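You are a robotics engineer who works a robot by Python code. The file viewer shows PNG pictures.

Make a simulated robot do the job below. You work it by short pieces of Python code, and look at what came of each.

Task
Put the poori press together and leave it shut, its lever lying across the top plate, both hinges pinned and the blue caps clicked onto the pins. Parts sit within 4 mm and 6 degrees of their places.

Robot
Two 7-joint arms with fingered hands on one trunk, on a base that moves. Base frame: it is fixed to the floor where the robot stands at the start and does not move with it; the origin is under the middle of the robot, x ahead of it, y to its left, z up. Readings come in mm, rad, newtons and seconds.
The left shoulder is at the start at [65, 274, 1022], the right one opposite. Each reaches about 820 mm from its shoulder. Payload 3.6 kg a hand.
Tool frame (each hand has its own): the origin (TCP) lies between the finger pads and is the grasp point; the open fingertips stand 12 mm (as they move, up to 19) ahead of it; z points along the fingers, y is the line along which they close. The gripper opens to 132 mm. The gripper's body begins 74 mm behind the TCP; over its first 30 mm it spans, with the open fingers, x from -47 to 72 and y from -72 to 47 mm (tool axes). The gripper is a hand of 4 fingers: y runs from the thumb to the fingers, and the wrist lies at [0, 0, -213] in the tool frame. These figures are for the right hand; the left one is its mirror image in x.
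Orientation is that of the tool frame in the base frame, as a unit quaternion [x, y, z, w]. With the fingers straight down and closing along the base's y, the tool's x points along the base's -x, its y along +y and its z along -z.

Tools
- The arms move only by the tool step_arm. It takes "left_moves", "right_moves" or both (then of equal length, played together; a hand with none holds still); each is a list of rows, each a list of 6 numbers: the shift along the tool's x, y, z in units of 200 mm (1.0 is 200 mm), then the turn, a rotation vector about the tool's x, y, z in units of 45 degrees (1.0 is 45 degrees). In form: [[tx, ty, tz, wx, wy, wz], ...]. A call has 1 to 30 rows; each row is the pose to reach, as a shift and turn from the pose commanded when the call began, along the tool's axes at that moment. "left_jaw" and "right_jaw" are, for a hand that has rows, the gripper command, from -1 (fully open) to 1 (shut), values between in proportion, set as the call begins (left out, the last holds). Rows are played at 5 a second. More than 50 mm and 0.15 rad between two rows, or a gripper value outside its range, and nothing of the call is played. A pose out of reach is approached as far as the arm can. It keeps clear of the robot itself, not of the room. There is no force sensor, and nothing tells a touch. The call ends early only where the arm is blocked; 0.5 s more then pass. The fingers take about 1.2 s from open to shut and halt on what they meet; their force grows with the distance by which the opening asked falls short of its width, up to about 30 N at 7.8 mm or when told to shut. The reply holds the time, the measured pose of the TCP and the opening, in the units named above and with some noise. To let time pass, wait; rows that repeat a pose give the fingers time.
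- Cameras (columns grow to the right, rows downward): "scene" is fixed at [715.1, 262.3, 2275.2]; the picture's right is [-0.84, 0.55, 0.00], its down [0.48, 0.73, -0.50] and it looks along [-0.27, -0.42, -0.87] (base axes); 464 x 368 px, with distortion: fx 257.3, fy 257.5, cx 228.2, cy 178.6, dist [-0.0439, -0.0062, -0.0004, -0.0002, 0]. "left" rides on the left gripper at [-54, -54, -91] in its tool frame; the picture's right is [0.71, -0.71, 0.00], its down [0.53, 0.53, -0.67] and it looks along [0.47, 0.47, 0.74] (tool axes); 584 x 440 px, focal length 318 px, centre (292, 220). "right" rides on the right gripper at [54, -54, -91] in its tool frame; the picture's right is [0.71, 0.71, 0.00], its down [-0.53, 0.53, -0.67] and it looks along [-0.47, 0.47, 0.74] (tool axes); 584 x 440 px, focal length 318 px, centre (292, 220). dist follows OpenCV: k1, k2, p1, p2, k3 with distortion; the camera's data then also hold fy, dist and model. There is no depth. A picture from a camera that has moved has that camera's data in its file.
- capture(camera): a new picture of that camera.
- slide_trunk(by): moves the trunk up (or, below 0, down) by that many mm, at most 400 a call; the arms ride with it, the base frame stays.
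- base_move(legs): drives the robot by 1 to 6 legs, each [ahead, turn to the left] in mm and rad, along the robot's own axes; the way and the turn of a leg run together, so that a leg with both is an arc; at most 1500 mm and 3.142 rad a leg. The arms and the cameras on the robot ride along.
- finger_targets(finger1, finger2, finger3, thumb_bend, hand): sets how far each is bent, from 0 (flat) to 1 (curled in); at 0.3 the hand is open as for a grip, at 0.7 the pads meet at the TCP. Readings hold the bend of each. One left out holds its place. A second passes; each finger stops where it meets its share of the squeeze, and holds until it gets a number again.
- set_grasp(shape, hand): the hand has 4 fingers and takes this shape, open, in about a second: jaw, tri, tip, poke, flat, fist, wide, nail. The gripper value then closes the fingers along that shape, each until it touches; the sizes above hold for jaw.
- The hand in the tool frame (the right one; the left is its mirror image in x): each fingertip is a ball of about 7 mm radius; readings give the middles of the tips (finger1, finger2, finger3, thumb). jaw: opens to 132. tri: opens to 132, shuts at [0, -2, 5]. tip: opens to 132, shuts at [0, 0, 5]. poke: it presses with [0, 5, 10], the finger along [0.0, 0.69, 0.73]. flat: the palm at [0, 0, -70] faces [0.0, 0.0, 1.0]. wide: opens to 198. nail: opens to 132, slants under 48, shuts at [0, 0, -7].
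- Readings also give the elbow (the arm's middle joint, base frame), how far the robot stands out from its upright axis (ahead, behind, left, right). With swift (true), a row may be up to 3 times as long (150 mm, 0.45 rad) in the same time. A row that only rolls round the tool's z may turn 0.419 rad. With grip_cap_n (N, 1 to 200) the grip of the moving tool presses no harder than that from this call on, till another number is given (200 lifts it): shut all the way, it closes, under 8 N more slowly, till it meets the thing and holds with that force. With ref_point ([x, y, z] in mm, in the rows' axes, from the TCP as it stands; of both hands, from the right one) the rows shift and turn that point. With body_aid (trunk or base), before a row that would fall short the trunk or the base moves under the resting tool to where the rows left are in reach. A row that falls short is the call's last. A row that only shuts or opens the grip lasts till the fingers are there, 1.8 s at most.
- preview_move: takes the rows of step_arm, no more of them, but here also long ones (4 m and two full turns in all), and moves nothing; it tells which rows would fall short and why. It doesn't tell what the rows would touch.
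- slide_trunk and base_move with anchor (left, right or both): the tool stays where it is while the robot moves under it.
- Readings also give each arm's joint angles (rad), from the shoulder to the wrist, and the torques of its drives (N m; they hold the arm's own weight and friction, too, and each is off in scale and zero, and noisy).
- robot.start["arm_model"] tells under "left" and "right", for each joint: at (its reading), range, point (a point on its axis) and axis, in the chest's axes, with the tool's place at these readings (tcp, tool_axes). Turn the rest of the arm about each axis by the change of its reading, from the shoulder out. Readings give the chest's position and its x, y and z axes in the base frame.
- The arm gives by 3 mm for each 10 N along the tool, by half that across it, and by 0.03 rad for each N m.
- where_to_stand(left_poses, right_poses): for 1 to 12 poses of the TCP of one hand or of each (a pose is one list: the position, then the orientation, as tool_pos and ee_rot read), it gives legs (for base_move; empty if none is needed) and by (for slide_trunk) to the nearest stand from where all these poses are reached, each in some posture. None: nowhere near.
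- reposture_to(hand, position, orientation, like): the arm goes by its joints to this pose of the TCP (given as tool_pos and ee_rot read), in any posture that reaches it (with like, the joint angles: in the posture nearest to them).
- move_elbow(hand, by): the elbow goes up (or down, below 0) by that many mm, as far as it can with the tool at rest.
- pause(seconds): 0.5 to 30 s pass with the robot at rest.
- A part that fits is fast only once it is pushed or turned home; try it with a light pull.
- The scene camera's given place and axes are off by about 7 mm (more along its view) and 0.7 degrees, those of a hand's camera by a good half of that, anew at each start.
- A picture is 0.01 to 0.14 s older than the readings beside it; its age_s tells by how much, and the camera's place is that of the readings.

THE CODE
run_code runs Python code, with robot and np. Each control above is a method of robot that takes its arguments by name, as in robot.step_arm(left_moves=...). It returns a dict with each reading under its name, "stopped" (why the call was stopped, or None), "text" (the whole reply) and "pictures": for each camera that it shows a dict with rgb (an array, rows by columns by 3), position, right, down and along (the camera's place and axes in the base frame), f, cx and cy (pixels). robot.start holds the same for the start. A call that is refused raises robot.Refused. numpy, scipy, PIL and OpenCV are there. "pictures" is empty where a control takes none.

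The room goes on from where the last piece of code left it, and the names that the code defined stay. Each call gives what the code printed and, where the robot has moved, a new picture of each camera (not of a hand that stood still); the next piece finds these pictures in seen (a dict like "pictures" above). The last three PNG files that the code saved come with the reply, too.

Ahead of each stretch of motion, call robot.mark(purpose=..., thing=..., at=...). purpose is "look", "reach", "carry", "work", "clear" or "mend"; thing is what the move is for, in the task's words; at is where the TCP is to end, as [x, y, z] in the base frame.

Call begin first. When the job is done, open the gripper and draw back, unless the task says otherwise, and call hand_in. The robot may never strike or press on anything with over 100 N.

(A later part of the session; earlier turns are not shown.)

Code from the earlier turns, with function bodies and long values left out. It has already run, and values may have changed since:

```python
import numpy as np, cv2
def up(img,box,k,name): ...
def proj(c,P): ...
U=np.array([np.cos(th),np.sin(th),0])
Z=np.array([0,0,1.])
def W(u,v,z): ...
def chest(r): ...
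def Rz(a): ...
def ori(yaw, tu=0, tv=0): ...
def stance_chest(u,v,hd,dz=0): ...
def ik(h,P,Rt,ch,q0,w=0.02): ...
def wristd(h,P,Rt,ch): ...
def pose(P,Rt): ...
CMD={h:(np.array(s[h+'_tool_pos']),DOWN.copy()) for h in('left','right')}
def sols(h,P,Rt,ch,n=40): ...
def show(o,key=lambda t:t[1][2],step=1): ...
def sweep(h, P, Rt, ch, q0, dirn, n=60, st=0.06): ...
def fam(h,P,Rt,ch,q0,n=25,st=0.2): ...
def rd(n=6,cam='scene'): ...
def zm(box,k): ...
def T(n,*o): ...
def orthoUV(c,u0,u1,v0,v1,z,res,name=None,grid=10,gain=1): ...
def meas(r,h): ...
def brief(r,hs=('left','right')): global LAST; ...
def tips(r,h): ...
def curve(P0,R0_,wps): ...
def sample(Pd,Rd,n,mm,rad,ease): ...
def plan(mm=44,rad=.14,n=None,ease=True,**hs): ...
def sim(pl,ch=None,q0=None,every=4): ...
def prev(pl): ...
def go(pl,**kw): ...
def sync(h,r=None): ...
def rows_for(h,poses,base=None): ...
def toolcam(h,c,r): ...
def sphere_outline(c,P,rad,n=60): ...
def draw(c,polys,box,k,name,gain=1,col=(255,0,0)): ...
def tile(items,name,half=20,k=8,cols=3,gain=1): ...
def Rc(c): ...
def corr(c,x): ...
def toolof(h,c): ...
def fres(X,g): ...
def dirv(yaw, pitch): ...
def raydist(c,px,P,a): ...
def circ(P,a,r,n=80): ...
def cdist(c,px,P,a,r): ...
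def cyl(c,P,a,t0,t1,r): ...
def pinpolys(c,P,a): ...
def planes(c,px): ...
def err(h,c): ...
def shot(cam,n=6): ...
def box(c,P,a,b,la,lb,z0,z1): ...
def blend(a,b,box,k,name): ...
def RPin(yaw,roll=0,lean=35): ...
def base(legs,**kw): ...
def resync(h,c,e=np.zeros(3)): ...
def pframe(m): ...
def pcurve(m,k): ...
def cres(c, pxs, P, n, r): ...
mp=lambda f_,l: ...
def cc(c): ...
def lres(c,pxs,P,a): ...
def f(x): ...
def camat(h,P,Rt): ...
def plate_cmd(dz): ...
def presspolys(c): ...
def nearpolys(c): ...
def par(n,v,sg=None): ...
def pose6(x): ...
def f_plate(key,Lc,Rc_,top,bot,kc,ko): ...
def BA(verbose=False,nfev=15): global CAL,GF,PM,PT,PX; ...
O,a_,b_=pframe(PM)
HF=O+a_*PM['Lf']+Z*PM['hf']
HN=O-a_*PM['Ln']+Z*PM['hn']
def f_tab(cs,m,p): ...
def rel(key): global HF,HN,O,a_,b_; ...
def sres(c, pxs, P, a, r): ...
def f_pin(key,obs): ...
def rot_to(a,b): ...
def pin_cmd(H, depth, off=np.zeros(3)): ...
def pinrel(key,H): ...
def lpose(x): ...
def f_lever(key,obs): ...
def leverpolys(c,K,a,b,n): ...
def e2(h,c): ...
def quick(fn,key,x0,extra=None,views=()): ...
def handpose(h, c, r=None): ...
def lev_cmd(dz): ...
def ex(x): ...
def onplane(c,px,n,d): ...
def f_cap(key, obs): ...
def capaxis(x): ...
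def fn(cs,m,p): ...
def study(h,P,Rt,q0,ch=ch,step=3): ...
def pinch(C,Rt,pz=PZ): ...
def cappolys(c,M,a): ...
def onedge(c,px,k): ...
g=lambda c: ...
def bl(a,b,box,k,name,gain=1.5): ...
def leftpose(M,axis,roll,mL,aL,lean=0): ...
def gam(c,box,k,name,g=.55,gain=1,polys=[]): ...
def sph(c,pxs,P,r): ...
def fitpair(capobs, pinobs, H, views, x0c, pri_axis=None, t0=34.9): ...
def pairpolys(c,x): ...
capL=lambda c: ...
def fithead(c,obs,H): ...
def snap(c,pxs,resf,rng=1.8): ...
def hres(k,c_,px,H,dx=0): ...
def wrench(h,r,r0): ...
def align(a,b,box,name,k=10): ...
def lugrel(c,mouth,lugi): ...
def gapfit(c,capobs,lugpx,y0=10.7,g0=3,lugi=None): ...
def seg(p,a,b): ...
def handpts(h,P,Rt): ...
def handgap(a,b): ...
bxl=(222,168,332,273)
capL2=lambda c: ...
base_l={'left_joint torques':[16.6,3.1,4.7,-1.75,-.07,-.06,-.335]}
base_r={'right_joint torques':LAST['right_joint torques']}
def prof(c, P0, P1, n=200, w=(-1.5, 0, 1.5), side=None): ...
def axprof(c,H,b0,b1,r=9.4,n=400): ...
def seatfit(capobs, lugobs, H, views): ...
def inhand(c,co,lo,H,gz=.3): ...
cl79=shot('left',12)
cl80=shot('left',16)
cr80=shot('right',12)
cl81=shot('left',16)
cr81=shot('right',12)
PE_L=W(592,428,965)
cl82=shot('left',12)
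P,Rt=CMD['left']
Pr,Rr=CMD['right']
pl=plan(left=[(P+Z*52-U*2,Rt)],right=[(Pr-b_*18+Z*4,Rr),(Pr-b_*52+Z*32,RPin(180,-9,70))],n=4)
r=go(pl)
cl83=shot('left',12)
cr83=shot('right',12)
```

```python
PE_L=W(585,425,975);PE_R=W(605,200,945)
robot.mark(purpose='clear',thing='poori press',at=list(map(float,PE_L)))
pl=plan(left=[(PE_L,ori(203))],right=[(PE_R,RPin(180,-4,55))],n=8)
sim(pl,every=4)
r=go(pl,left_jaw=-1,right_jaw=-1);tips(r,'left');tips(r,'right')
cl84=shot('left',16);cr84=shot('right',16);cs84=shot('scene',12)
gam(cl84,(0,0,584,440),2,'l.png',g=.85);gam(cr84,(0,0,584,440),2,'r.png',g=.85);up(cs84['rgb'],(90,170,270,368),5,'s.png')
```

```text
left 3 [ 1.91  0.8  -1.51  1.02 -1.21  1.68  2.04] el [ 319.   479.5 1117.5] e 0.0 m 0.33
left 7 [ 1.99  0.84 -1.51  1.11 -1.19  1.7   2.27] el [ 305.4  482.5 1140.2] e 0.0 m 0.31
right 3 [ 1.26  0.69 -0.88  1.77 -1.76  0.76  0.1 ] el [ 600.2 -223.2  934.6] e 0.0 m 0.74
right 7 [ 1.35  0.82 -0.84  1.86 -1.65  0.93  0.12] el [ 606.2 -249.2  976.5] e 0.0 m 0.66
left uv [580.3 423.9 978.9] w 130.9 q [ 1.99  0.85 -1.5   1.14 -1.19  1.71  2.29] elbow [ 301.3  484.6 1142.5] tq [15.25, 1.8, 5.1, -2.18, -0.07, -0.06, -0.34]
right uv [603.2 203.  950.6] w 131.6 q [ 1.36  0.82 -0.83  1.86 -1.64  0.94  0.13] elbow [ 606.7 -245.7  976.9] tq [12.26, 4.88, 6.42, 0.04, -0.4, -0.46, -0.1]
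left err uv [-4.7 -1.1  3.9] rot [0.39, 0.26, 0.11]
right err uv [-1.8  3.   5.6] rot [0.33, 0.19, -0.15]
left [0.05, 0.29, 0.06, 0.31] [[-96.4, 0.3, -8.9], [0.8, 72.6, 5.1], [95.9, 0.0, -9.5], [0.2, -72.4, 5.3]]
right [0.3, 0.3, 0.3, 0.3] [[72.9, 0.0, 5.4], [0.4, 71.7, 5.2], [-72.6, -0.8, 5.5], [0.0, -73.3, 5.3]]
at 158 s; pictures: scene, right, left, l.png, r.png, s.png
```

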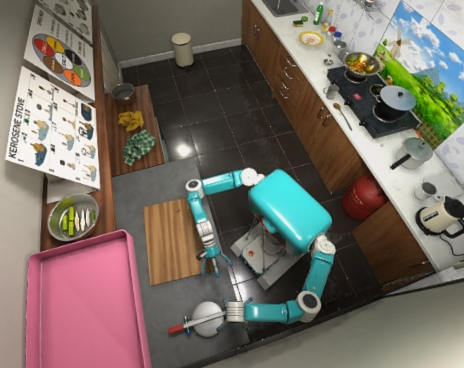

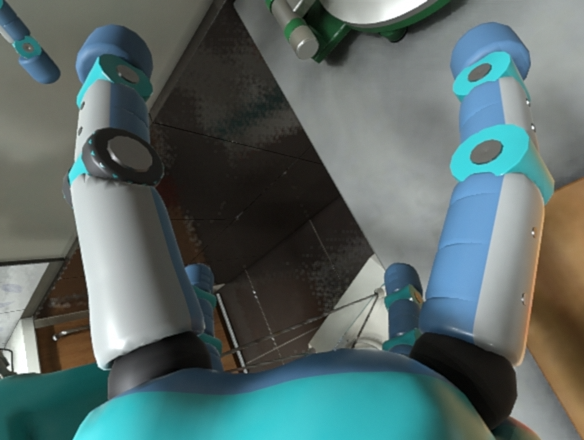

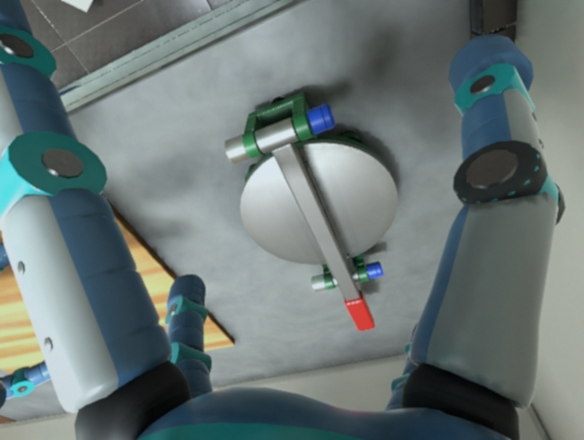

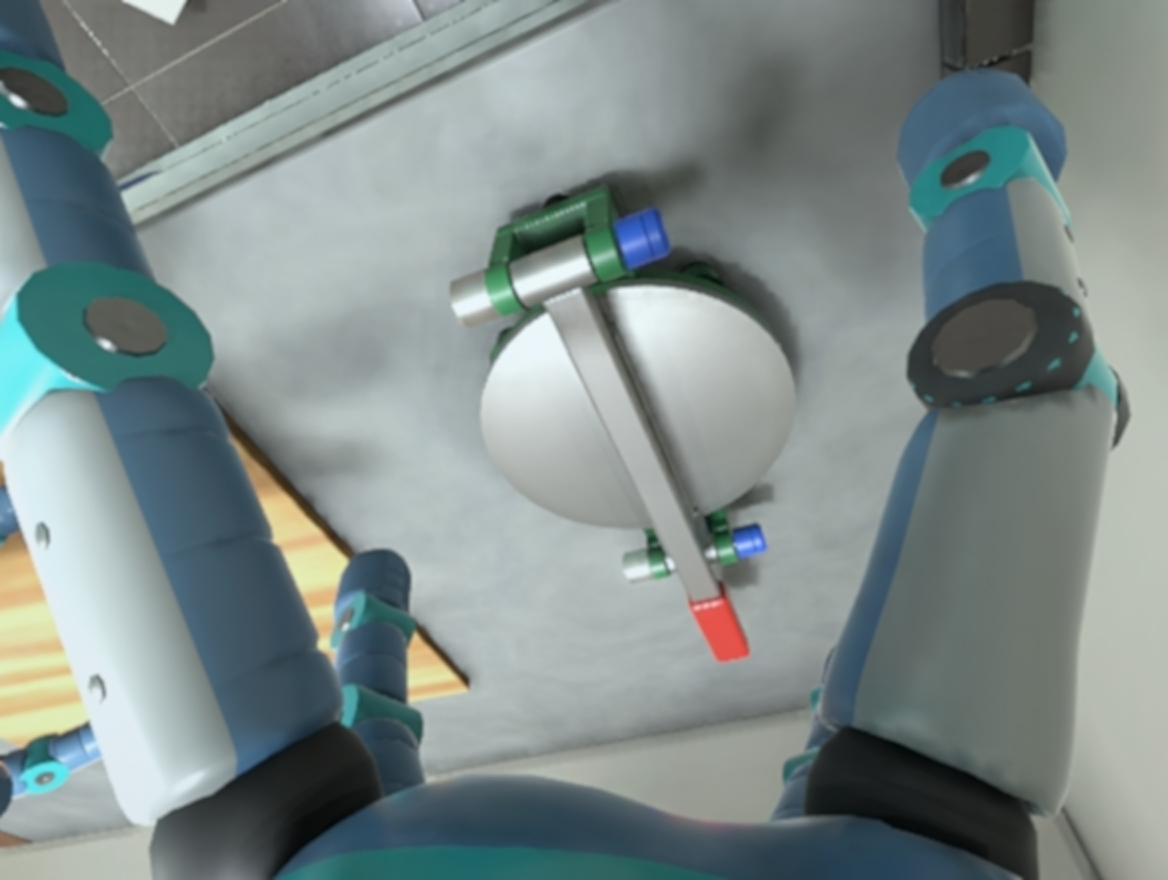

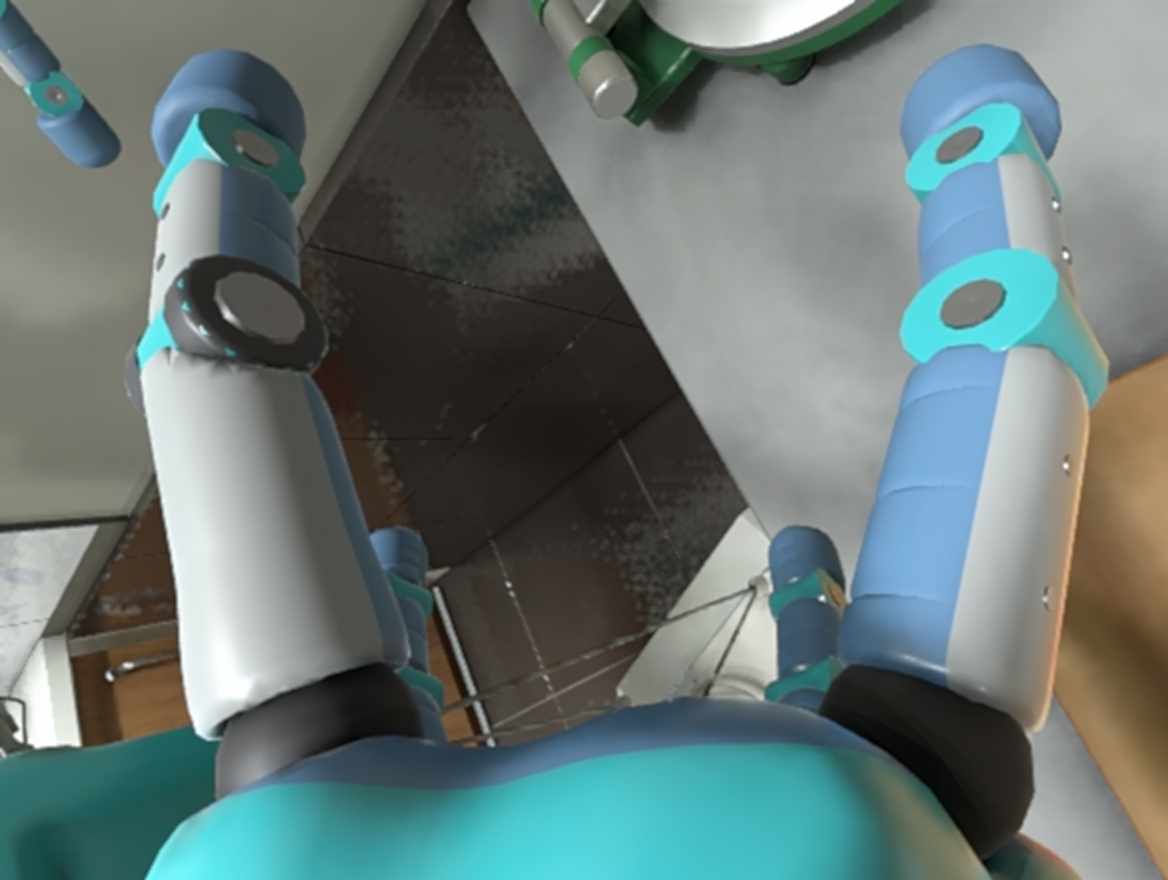

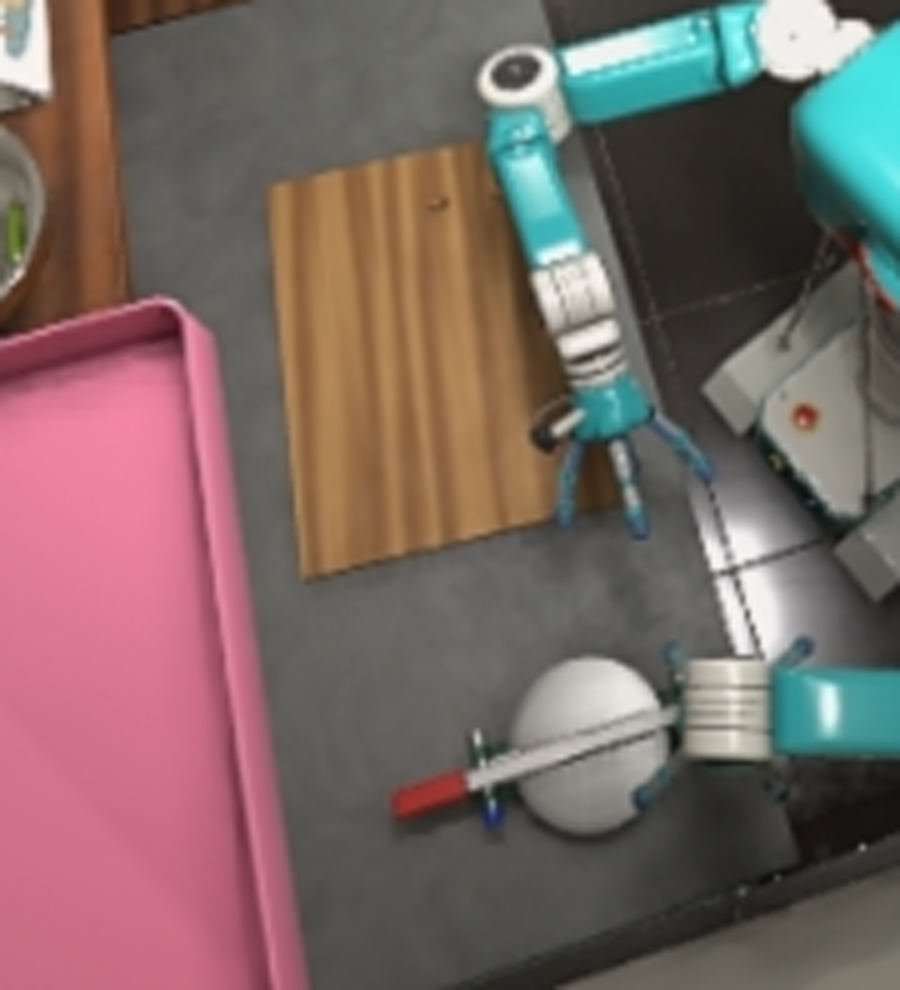

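```python
c=cc(cl84)
def allpolys(c):
    ps=[]
    for H in(HF,HN):
        ps+=cappolys(c,H+b_*(25.84+2.3),b_)[:]+cyl(c,H,b_,-41.1,-25.84,9.7)
    ps.append(proj(c,circ(O+Z*817.4,Z,80,200)))
    for s_ in(-8.4,8.4):ps.append(proj(c,[HN+a_*10+b_*s_+Z*5.6,HN+a_*230+b_*s_+Z*6.5]))
    return ps
# small shift of the view so that the lugs match
gam(c,(215,85,405,340),4,'a.png',g=.8,polys=allpolys(c))
gam(c,(300,245,400,305),10,'b.png',g=.7,gain=1.2);
```

```text
at 158 s; pictures: a.png, b.png
```

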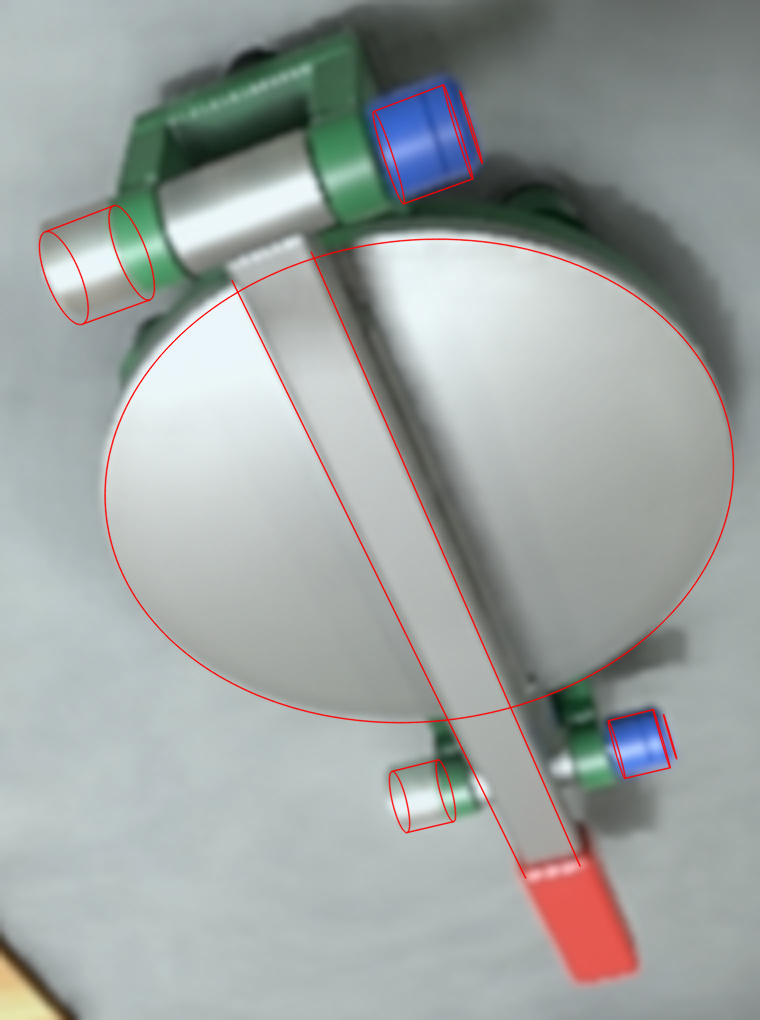

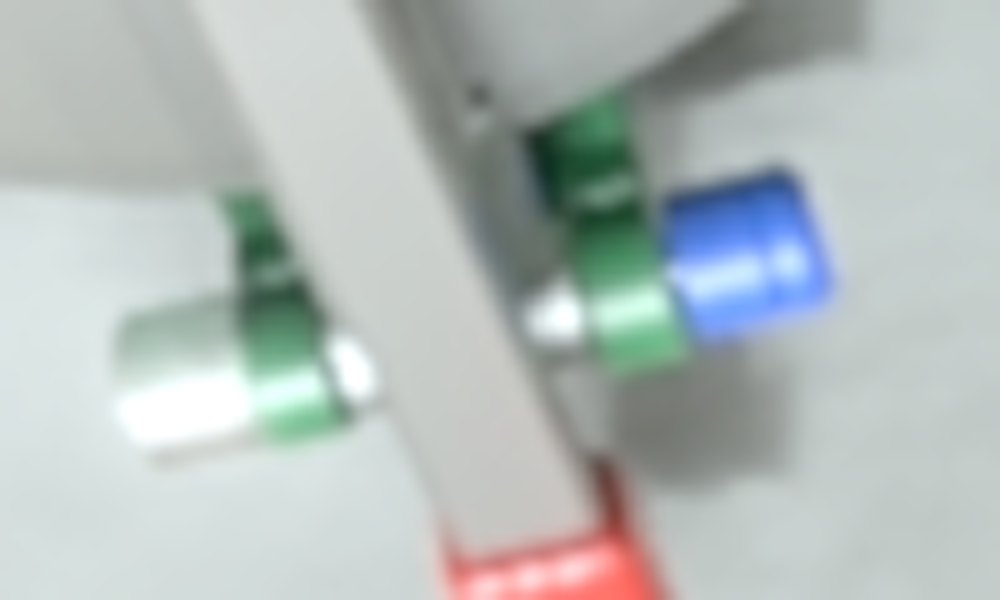

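```python
from PIL import Image
for cam in ["scene","left","right"]:
    r = robot.capture(camera=cam)
    p = r["pictures"][cam]
    im = Image.fromarray(np.asarray(p["rgb"]).astype(np.uint8))
    im = im.resize((im.width*2, im.height*2), Image.LANCZOS)
    im.save(f"final_{cam}.png")
print(r["text"][:1500])
```

```text
taken
at 158 s; pictures: final_scene.png, final_left.png, final_right.png
```

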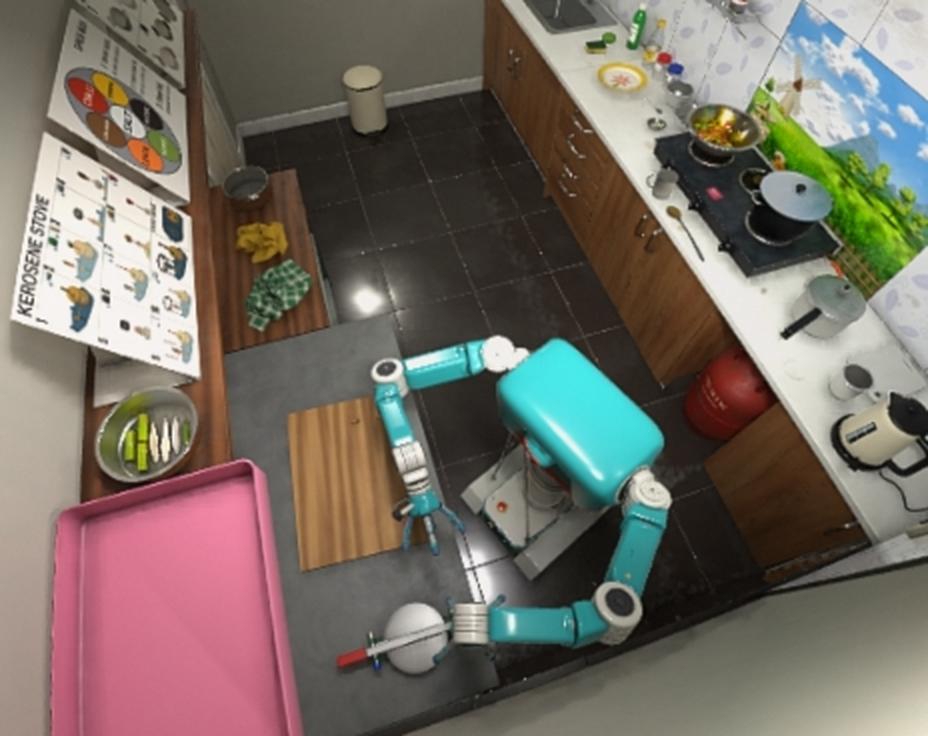

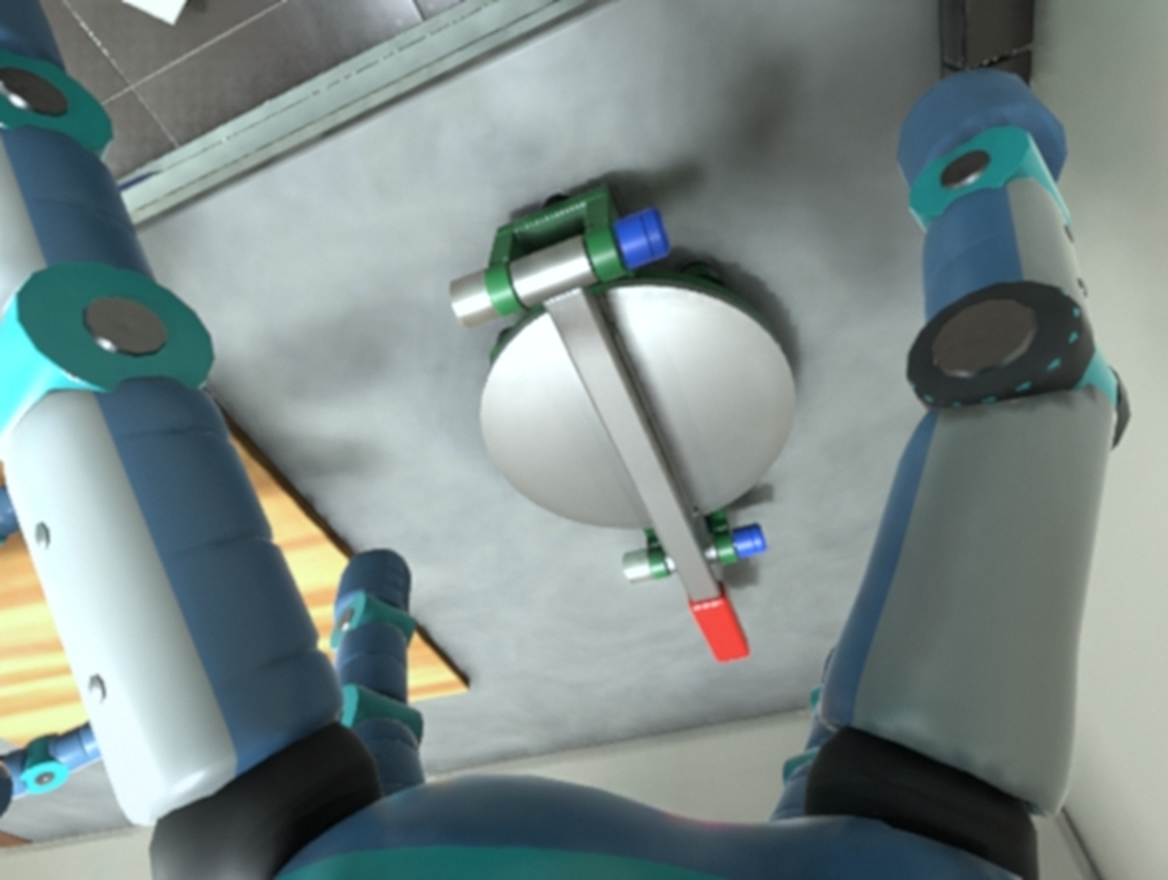

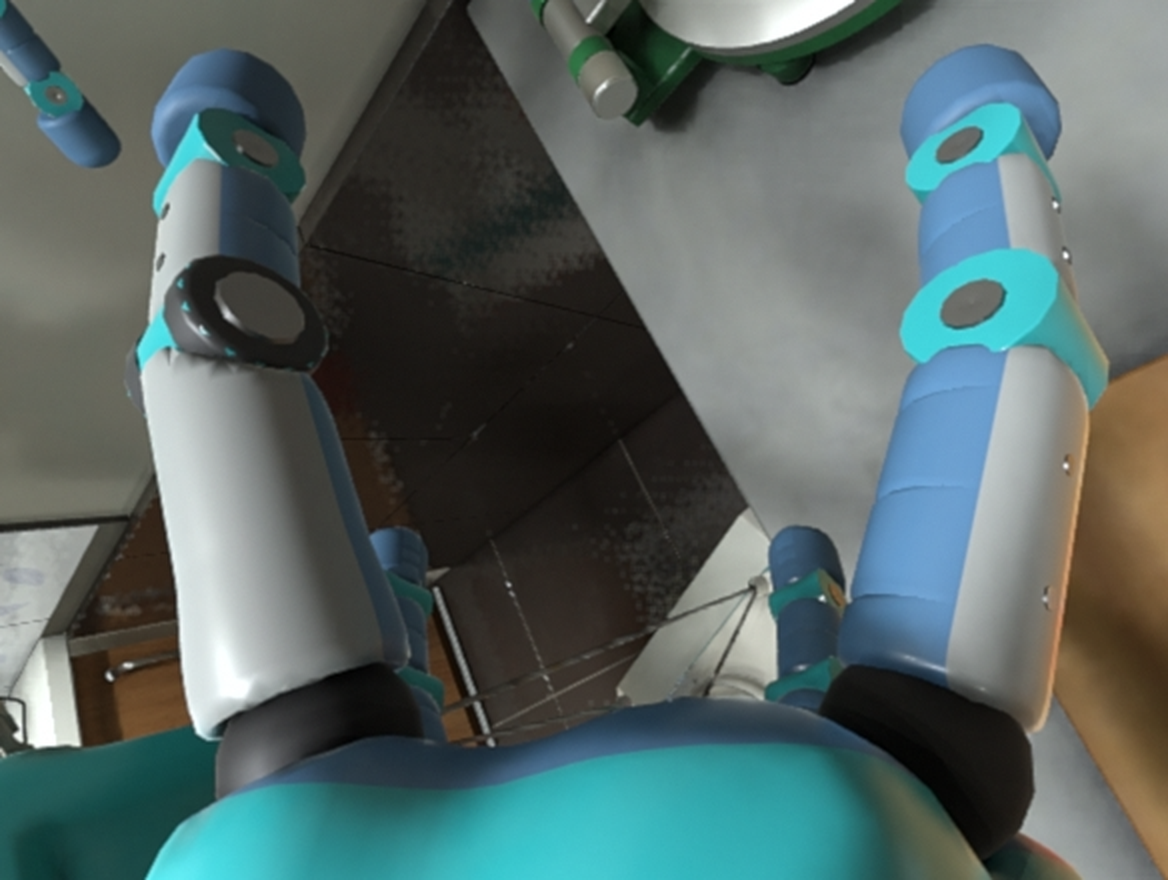

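Request:
hand_in()

```text
Handed in.
```

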